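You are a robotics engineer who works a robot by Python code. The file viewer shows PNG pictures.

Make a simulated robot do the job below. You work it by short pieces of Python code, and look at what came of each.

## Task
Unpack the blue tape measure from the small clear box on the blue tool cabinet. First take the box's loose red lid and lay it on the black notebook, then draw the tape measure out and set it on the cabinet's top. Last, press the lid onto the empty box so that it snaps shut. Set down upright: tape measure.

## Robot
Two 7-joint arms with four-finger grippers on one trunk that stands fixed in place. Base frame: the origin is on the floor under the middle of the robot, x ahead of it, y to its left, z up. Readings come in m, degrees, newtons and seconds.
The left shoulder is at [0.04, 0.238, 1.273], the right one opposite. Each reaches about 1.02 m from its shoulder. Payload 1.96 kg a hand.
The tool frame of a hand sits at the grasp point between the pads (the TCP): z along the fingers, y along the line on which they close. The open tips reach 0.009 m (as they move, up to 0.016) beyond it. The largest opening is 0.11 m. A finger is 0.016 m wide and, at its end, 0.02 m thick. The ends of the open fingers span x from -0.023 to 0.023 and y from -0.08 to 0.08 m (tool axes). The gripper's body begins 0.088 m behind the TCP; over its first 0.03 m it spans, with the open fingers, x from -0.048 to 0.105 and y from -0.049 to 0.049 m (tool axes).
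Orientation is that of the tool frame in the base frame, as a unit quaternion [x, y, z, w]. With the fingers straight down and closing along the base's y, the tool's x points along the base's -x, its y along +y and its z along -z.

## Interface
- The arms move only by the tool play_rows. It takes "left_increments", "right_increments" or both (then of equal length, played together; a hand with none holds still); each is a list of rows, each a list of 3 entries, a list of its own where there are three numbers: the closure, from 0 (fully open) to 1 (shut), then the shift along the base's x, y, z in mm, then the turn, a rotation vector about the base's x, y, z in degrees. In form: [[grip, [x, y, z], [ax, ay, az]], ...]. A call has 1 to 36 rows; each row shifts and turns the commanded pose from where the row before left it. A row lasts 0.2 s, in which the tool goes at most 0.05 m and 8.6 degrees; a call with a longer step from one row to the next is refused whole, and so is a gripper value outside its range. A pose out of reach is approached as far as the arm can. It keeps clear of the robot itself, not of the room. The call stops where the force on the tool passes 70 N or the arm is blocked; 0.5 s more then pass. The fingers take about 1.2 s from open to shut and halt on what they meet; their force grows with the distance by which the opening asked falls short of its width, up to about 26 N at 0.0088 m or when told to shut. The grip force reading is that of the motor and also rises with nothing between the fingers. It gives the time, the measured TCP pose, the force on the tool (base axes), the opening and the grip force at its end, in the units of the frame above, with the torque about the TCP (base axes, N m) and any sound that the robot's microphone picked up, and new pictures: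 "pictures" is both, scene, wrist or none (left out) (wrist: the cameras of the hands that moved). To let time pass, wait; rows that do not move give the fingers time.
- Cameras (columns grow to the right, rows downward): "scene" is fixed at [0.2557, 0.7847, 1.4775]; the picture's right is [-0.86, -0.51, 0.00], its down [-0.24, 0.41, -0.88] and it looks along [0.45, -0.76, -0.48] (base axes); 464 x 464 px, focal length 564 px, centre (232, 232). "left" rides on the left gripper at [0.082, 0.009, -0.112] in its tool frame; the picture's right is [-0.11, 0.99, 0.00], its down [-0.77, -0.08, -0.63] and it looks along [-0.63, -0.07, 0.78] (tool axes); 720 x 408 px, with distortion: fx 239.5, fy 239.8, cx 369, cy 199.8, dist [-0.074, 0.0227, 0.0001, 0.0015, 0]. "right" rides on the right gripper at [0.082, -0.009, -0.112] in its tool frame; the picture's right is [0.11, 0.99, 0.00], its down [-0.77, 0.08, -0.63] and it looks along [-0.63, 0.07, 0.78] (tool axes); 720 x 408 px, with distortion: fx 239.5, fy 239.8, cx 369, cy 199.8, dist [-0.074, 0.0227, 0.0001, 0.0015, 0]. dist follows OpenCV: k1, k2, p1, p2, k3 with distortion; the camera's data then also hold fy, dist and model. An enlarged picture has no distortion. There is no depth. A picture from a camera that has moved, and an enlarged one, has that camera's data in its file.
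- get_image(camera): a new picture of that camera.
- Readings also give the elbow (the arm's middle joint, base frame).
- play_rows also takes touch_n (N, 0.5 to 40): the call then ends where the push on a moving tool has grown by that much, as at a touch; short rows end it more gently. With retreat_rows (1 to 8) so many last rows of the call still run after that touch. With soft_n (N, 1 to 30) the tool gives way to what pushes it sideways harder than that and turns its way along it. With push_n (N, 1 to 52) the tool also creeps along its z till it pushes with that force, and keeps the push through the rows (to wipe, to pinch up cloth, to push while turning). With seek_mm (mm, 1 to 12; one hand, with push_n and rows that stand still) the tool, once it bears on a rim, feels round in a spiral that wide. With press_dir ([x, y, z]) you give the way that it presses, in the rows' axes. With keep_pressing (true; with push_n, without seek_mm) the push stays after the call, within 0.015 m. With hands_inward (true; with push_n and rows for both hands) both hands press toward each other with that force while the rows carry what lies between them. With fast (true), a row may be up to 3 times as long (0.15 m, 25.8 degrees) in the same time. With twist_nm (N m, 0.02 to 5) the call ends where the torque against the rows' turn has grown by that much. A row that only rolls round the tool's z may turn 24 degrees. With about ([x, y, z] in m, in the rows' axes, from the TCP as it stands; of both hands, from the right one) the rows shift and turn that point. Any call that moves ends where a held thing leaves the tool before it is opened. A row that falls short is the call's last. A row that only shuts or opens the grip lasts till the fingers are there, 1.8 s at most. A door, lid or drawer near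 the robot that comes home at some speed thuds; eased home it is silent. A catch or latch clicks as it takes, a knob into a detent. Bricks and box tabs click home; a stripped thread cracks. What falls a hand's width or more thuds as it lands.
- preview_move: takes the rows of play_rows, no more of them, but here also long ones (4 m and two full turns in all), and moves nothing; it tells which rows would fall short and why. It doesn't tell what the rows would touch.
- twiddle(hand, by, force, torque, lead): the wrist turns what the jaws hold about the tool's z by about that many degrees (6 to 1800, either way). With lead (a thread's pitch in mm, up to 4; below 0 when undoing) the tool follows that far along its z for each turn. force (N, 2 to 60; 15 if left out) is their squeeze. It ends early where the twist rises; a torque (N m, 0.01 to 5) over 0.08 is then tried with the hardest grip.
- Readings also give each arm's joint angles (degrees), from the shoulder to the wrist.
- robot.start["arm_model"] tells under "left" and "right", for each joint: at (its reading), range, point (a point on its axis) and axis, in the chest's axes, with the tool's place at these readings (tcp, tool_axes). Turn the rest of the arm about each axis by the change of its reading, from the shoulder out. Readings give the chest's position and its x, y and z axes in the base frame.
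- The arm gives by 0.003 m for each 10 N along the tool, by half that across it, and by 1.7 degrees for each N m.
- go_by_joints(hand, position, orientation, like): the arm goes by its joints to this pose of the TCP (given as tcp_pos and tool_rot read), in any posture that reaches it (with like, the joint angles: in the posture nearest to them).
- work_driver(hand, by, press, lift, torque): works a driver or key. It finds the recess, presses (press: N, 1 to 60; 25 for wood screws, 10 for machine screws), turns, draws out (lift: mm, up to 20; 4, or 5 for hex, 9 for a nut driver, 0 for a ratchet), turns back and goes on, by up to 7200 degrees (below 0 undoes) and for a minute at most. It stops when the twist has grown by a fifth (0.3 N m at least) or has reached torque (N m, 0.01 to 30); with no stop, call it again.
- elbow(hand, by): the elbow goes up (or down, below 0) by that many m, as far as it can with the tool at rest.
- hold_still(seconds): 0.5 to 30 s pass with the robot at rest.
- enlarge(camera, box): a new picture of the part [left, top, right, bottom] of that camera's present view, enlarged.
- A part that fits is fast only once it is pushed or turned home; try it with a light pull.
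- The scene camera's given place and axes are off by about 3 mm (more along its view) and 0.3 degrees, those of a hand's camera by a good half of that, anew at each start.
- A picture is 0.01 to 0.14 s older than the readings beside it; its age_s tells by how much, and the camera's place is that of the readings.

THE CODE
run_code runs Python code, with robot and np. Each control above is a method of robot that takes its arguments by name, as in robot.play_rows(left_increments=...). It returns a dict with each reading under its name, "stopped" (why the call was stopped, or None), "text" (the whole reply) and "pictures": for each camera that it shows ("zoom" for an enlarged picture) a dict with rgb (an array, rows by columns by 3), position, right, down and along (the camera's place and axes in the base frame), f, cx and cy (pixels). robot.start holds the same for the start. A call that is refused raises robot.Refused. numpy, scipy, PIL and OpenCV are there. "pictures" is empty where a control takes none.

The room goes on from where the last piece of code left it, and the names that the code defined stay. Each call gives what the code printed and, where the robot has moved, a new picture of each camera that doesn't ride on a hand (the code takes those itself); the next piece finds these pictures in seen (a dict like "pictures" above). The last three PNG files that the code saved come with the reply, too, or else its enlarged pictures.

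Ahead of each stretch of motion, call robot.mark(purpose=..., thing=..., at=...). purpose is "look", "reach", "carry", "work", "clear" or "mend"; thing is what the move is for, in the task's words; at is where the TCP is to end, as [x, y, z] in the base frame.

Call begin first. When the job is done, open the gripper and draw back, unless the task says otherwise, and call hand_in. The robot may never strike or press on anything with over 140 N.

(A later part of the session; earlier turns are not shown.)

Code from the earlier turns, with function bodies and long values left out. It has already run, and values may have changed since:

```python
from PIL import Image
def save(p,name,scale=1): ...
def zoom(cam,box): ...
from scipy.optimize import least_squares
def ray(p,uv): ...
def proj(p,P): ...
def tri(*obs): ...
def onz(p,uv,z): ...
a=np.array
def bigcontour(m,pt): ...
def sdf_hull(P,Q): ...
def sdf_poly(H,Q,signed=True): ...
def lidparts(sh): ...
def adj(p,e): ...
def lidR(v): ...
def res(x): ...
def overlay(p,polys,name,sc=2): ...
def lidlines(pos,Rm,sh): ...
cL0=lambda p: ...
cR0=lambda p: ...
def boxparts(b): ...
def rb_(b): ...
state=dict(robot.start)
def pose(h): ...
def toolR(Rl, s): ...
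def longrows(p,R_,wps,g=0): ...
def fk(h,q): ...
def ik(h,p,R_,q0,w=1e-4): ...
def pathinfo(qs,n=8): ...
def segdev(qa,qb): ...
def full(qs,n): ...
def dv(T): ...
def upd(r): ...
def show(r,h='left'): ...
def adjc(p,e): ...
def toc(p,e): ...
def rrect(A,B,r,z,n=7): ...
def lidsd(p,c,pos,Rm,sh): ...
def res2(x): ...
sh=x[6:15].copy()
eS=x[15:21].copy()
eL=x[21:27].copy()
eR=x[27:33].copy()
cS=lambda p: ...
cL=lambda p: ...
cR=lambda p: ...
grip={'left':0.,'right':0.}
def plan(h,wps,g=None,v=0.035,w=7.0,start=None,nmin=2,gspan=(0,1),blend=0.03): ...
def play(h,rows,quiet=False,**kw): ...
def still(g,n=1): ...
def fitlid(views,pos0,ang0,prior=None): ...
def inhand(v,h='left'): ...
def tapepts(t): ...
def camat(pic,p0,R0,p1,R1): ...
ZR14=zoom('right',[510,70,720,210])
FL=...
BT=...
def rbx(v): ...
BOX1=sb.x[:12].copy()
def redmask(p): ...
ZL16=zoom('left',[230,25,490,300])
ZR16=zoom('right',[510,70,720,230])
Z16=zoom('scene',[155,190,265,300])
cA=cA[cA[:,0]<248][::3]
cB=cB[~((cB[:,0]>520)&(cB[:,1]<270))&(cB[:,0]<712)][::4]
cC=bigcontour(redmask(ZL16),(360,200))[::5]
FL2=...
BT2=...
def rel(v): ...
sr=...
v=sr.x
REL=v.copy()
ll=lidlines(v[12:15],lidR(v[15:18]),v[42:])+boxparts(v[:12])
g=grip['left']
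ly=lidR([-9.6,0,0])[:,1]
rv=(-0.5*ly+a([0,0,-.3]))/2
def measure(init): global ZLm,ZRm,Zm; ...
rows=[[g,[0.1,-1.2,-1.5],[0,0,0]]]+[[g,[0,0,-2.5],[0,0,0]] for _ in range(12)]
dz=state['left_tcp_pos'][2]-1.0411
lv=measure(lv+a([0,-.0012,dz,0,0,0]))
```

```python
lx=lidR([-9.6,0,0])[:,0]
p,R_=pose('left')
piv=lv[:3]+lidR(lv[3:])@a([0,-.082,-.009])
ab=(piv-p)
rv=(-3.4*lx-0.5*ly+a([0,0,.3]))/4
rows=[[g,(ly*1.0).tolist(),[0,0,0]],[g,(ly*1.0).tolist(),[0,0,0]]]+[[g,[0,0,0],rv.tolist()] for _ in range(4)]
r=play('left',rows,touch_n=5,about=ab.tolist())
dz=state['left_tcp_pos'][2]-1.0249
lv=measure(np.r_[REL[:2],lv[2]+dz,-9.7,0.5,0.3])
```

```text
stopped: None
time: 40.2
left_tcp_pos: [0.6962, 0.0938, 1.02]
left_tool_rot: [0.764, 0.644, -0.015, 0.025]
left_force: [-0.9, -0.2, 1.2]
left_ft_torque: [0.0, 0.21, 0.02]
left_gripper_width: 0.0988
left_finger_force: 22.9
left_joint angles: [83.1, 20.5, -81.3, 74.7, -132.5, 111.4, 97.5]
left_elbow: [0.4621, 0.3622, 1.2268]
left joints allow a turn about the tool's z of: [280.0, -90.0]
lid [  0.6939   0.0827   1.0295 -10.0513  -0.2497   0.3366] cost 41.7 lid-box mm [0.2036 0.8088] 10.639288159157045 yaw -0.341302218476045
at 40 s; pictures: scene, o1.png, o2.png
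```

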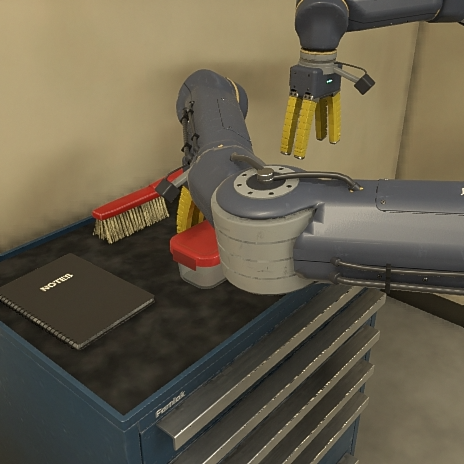

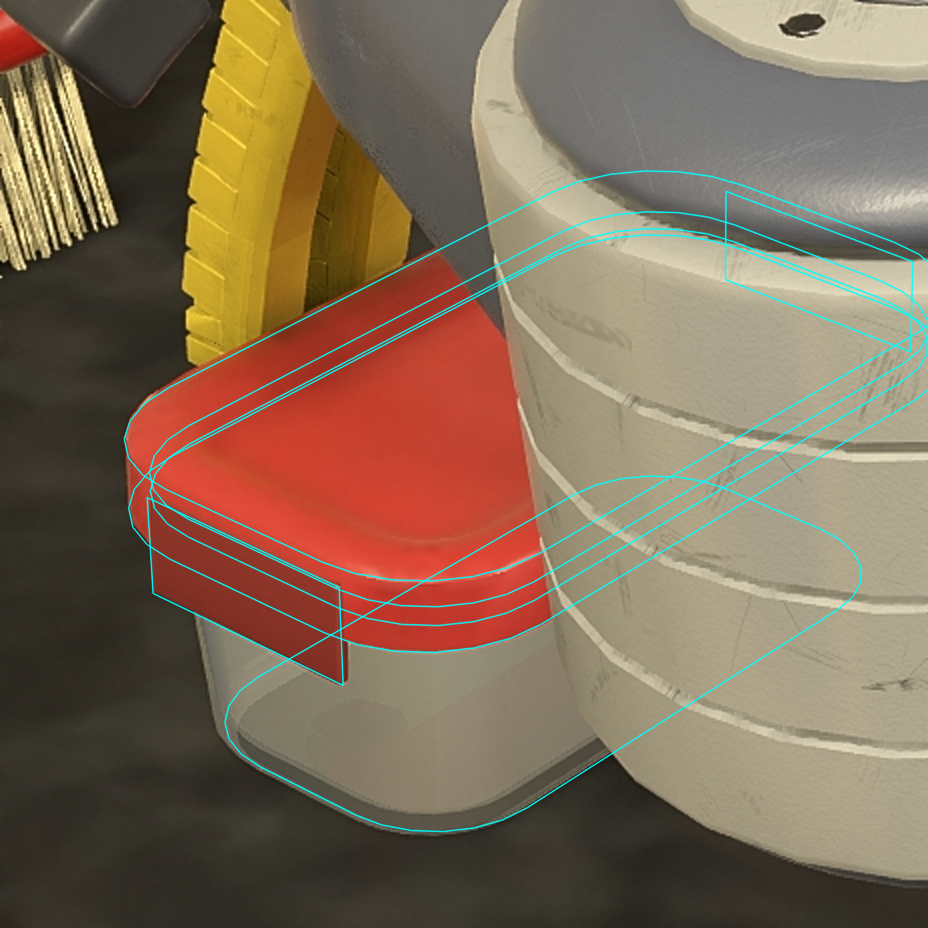

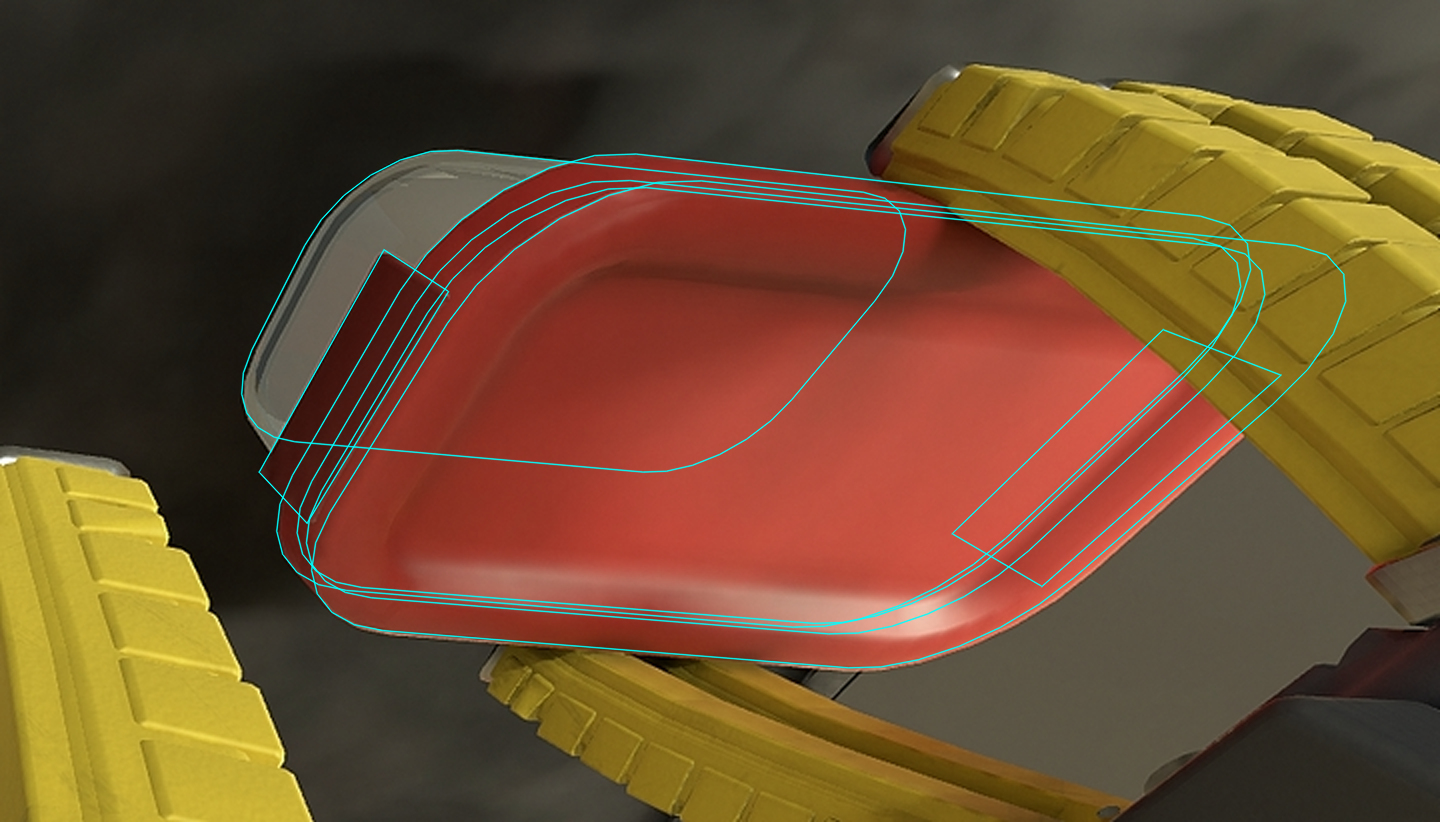

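```python
robot.mark(purpose='work',thing='red lid',at=[.696,.0938,1.014])
ZLb=ZLm
rows=[[g,[0,0,-1.5],[0,0,0]] for _ in range(11)]
r=play('left',rows,touch_n=38)
dz=state['left_tcp_pos'][2]-1.02
lv=measure(np.r_[lv[:2],lv[2]+max(dz,-.004),-9.9,0,0.3])
Image.fromarray(np.vstack([ZLb['rgb'],ZLm['rgb']]).astype(np.uint8)).save('zl.png')
```

```text
stopped: None
time: 42.7
left_tcp_pos: [0.696, 0.0935, 1.0144]
left_tool_rot: [0.764, 0.644, -0.014, 0.027]
left_force: [-5.6, 1.1, 21.6]
left_ft_torque: [0.04, 0.13, -0.05]
left_gripper_width: 0.1001
left_finger_force: 22.1
left_joint angles: [82.5, 20.5, -81.2, 74.7, -132.7, 110.6, 97.7]
left_elbow: [0.4645, 0.3652, 1.2216]
left joints allow a turn about the tool's z of: [280.0, -90.0]
heard: snap
lid [ 0.6942  0.0828  1.0274 -9.7218 -0.4486  0.5222] cost 36.4 lid-box mm [0.4272 0.8435] 8.51951107609561 yaw -0.011796899863567134
at 43 s; pictures: scene, o1.png, o2.png, zl.png
```

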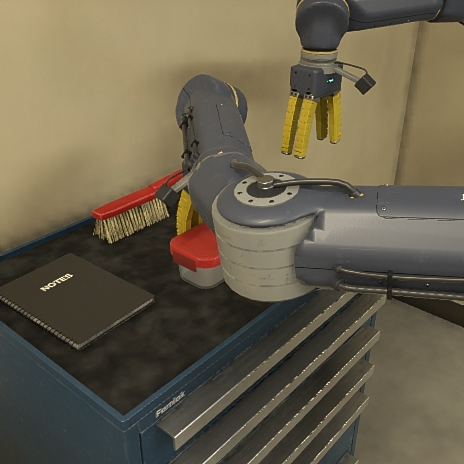

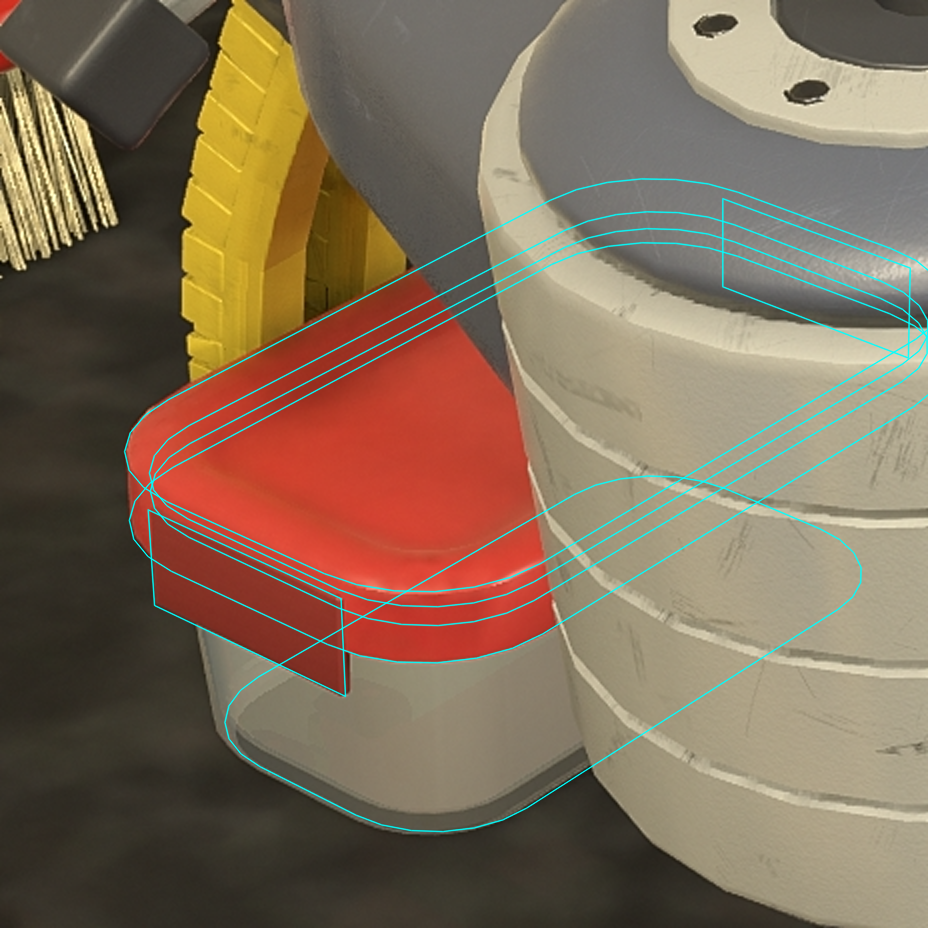

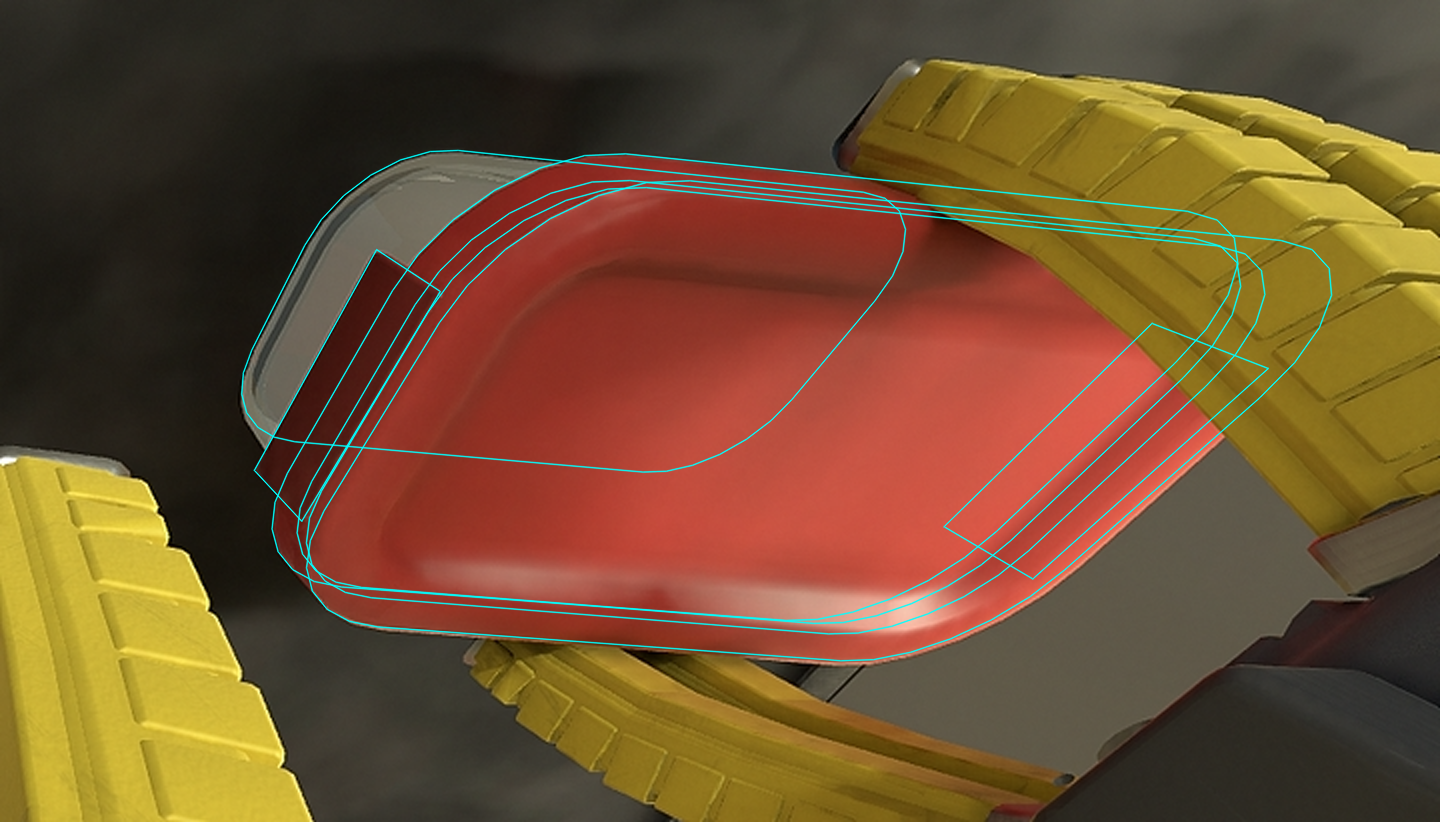

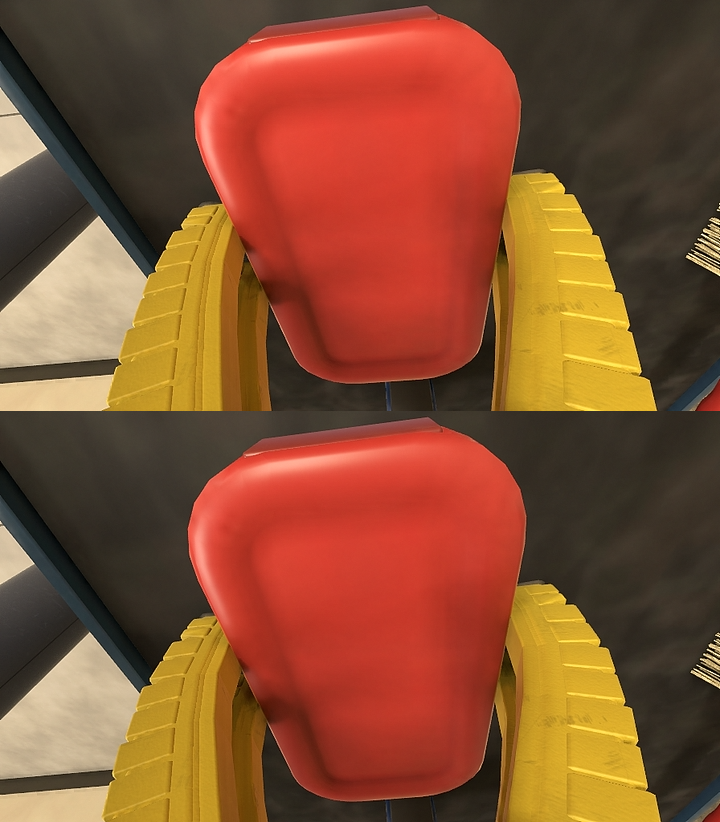

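```python
robot.mark(purpose='work',thing='red lid',at=[.696,.0935,1.020])
Zb,ZRb=Zm,ZRm; lvb=lv.copy()
r=play('left',[[g,[0,0,d],[0,0,0]] for d in(4,4,3,2.5,2,1.5)])
dz=state['left_tcp_pos'][2]-1.0144
lv=measure(lv+a([0,0,dz,0,0,0]))
```

```text
stopped: None
time: 44.1
left_tcp_pos: [0.6948, 0.0943, 1.02]
left_tool_rot: [0.764, 0.644, -0.013, 0.026]
left_force: [-0.2, -0.2, -1.6]
left_ft_torque: [0.0, -0.02, 0.02]
left_gripper_width: 0.1001
left_finger_force: 22.0
left_joint angles: [83.0, 20.8, -81.4, 75.3, -132.6, 111.1, 97.9]
left_elbow: [0.4624, 0.3635, 1.2271]
left joints allow a turn about the tool's z of: [280.0, -90.0]
lid [ 0.693   0.084   1.0323 -9.821  -0.1902  0.5532] cost 38.8 lid-box mm [-0.7565  2.0786] 13.381836748848963 yaw -0.1110461317128415
at 44 s; pictures: scene, o1.png, o2.png
```

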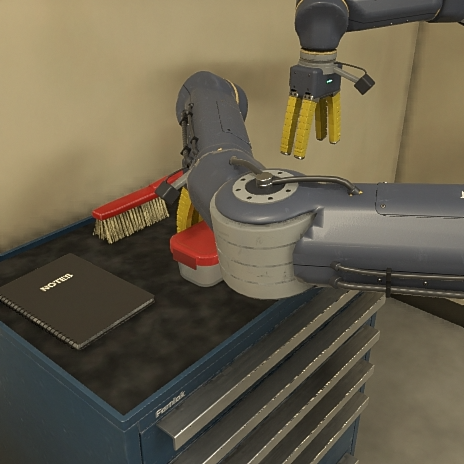

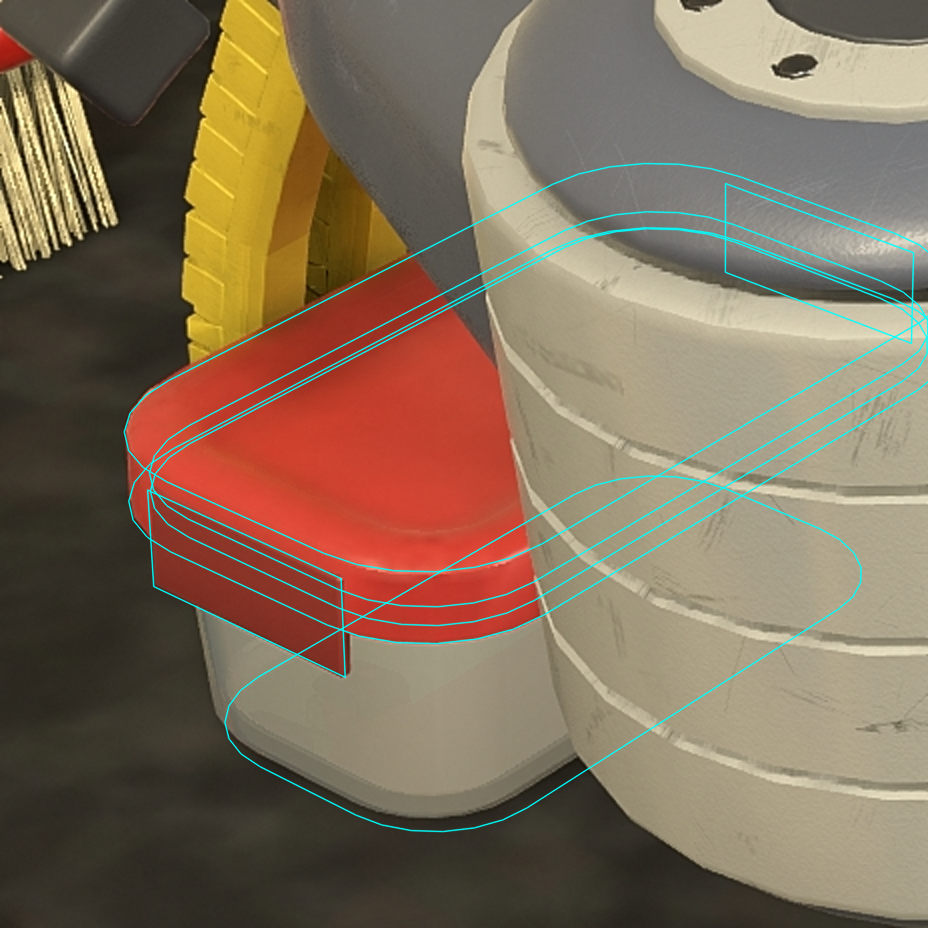

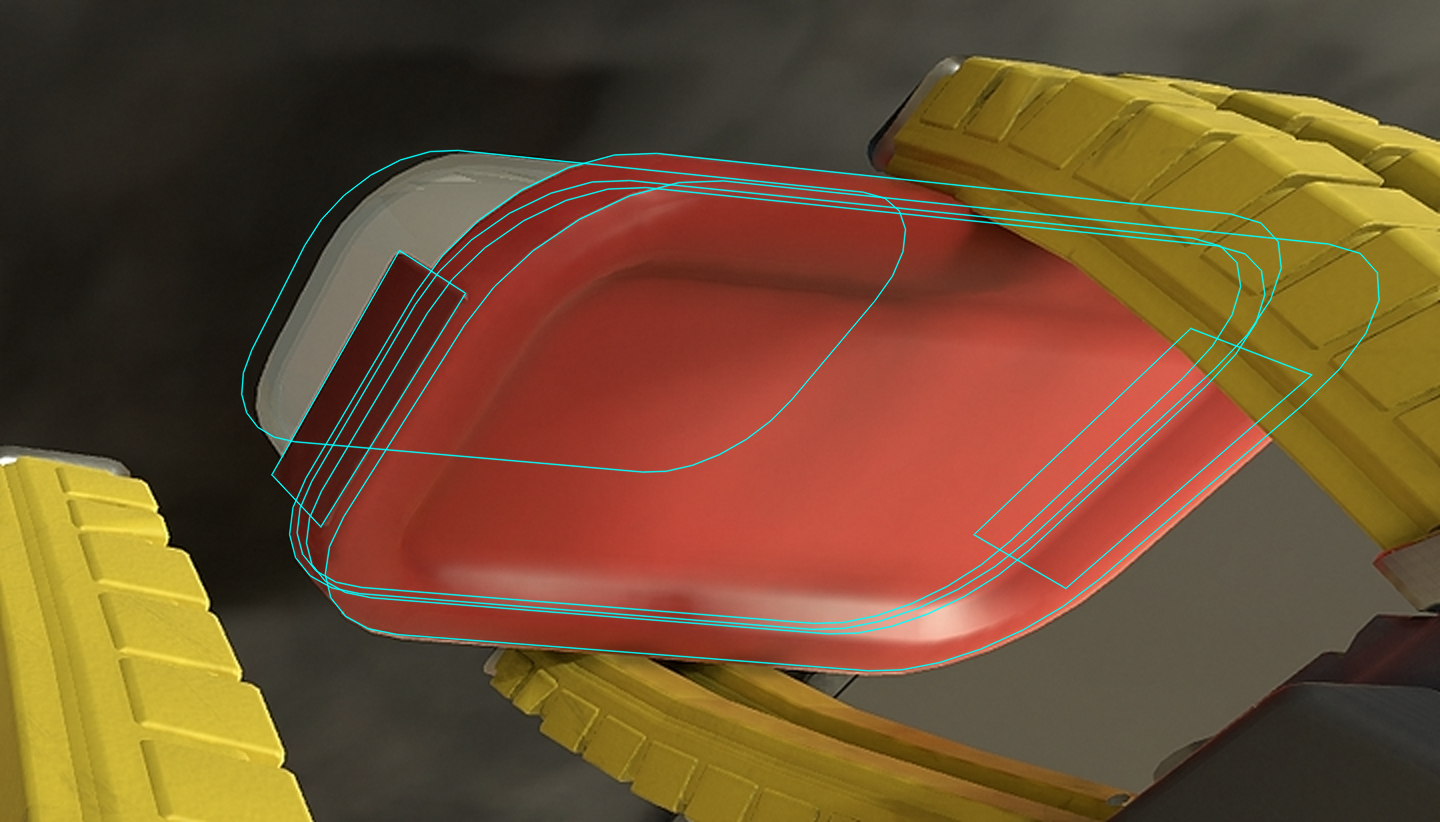

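```python
robot.mark(purpose='carry',thing='clear box',at=[.695,.094,1.0148])
r=play('left',[[g,[0,0,-d],[0,0,0]] for d in(2,2,1.5,1)])
end=a([.68,.16,1.19])
robot.mark(purpose='clear',thing='red lid',at=end.tolist())
r=play('left',still(0.,1))
if r['left_gripper_width']>0.108:
    p,R_=pose('left')
    r=play('left',plan('left',[(p+[0,0,.06],R_),(end,R_)],v=0.03,blend=.02))
save(zoom('scene',[150,165,330,305]),'z.png',2)
save(robot.get_image(camera='right')['pictures']['right'],'r.png',1.5)
save(robot.get_image(camera='left')['pictures']['left'],'l.png',1.5)
```

```text
stopped: None
time: 45.1
left_tcp_pos: [0.6951, 0.0951, 1.0145]
left_tool_rot: [0.764, 0.645, -0.015, 0.026]
left_force: [0.1, 0.4, 4.7]
left_ft_torque: [0.07, 0.09, 0.03]
left_gripper_width: 0.1001
left_finger_force: 22.7
left_joint angles: [82.6, 20.7, -81.4, 75.0, -132.6, 110.8, 97.9]
left_elbow: [0.4612, 0.3642, 1.224]
left joints allow a turn about the tool's z of: [280.0, -90.0]
stopped: None
time: 46.5
left_tcp_pos: [0.6951, 0.0951, 1.0145]
left_tool_rot: [0.764, 0.645, -0.015, 0.027]
left_force: [-0.8, 0.5, 1.0]
left_mean force: [0.06, 0.26, 0.07]
left_ft_torque: [0.03, -0.02, -0.02]
left_gripper_width: 0.1098
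left_finger_force: 0.1
left_joint angles: [82.7, 20.7, -81.4, 75.1, -132.6, 110.8, 98.0]
left_elbow: [0.4643, 0.3624, 1.2255]
left joints allow a turn about the tool's z of: [280.0, -90.0]
stopped: None
time: 48.8
left_tcp_pos: [0.6801, 0.1587, 1.1891]
left_tool_rot: [0.764, 0.645, -0.015, 0.027]
left_force: [1.1, 0.3, 0.4]
left_ft_torque: [-0.01, -0.02, 0.0]
left_gripper_width: 0.1098
left_finger_force: 0.1
left_joint angles: [98.8, 27.3, -83.2, 77.6, -125.7, 123.3, 89.1]
left_elbow: [0.4404, 0.4114, 1.3409]
left joints allow a turn about the tool's z of: [260.0, -100.0]
at 49 s; pictures: scene, z.png, r.png, l.png
```

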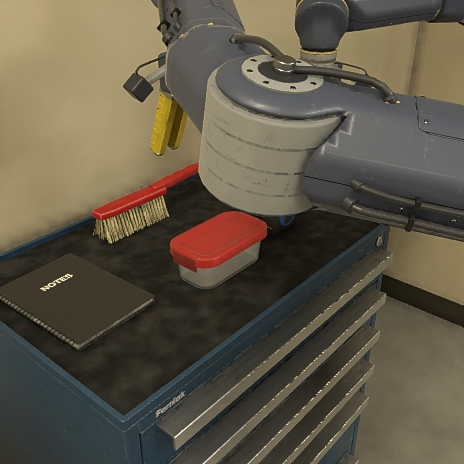

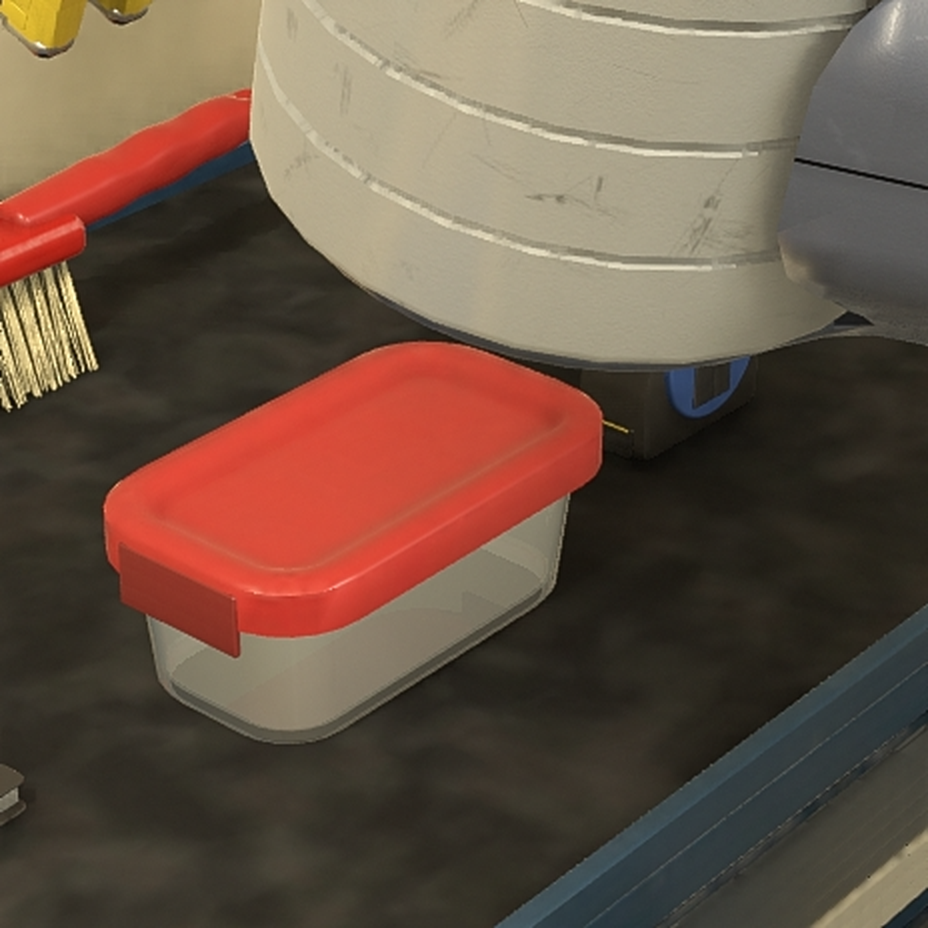

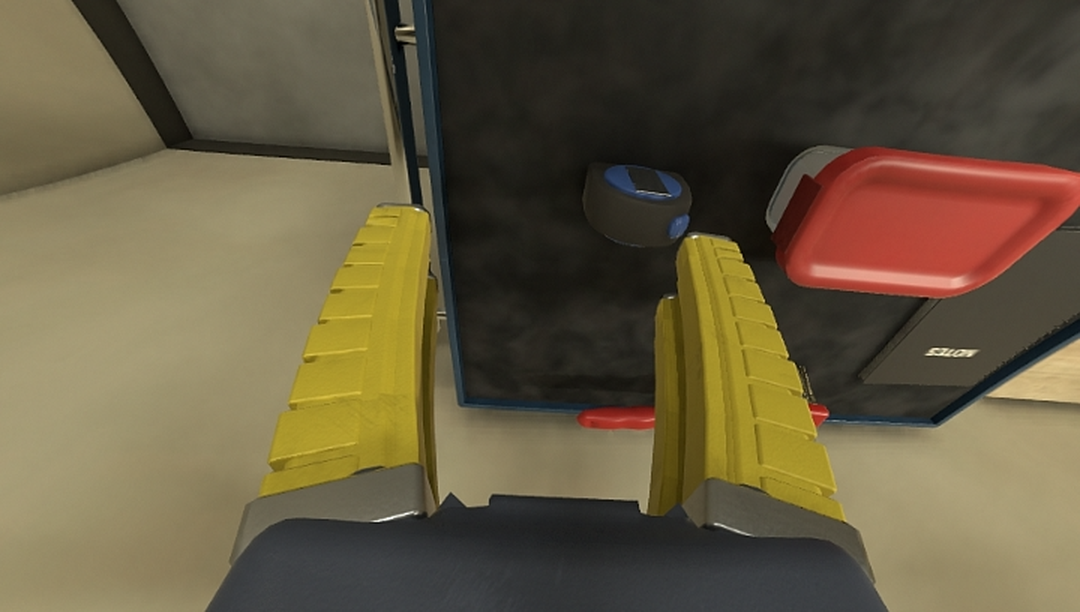

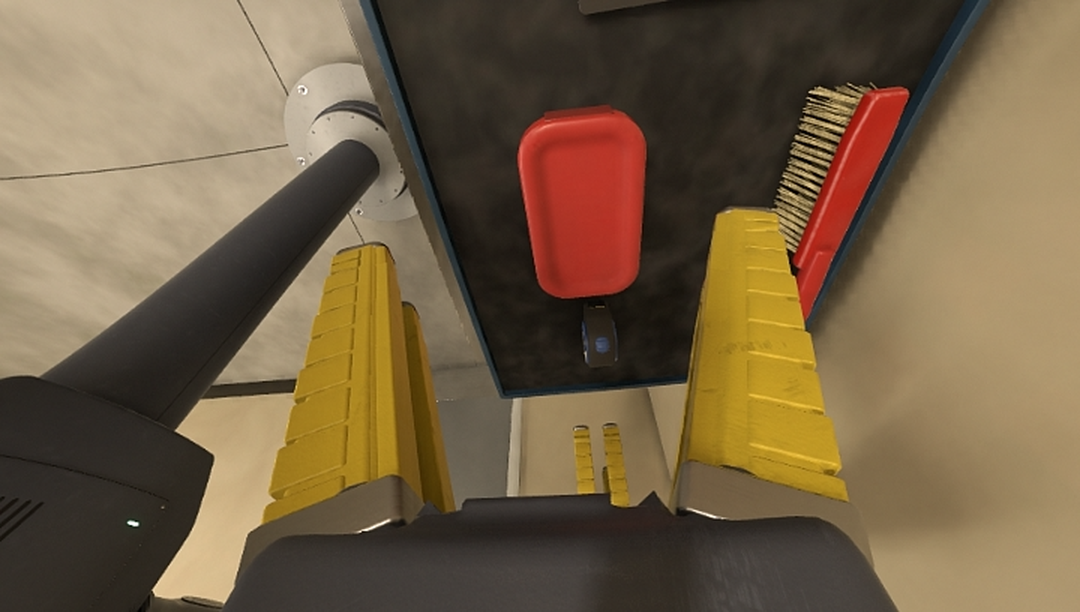

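Request:
hand_in()

```text
Handed in.
```

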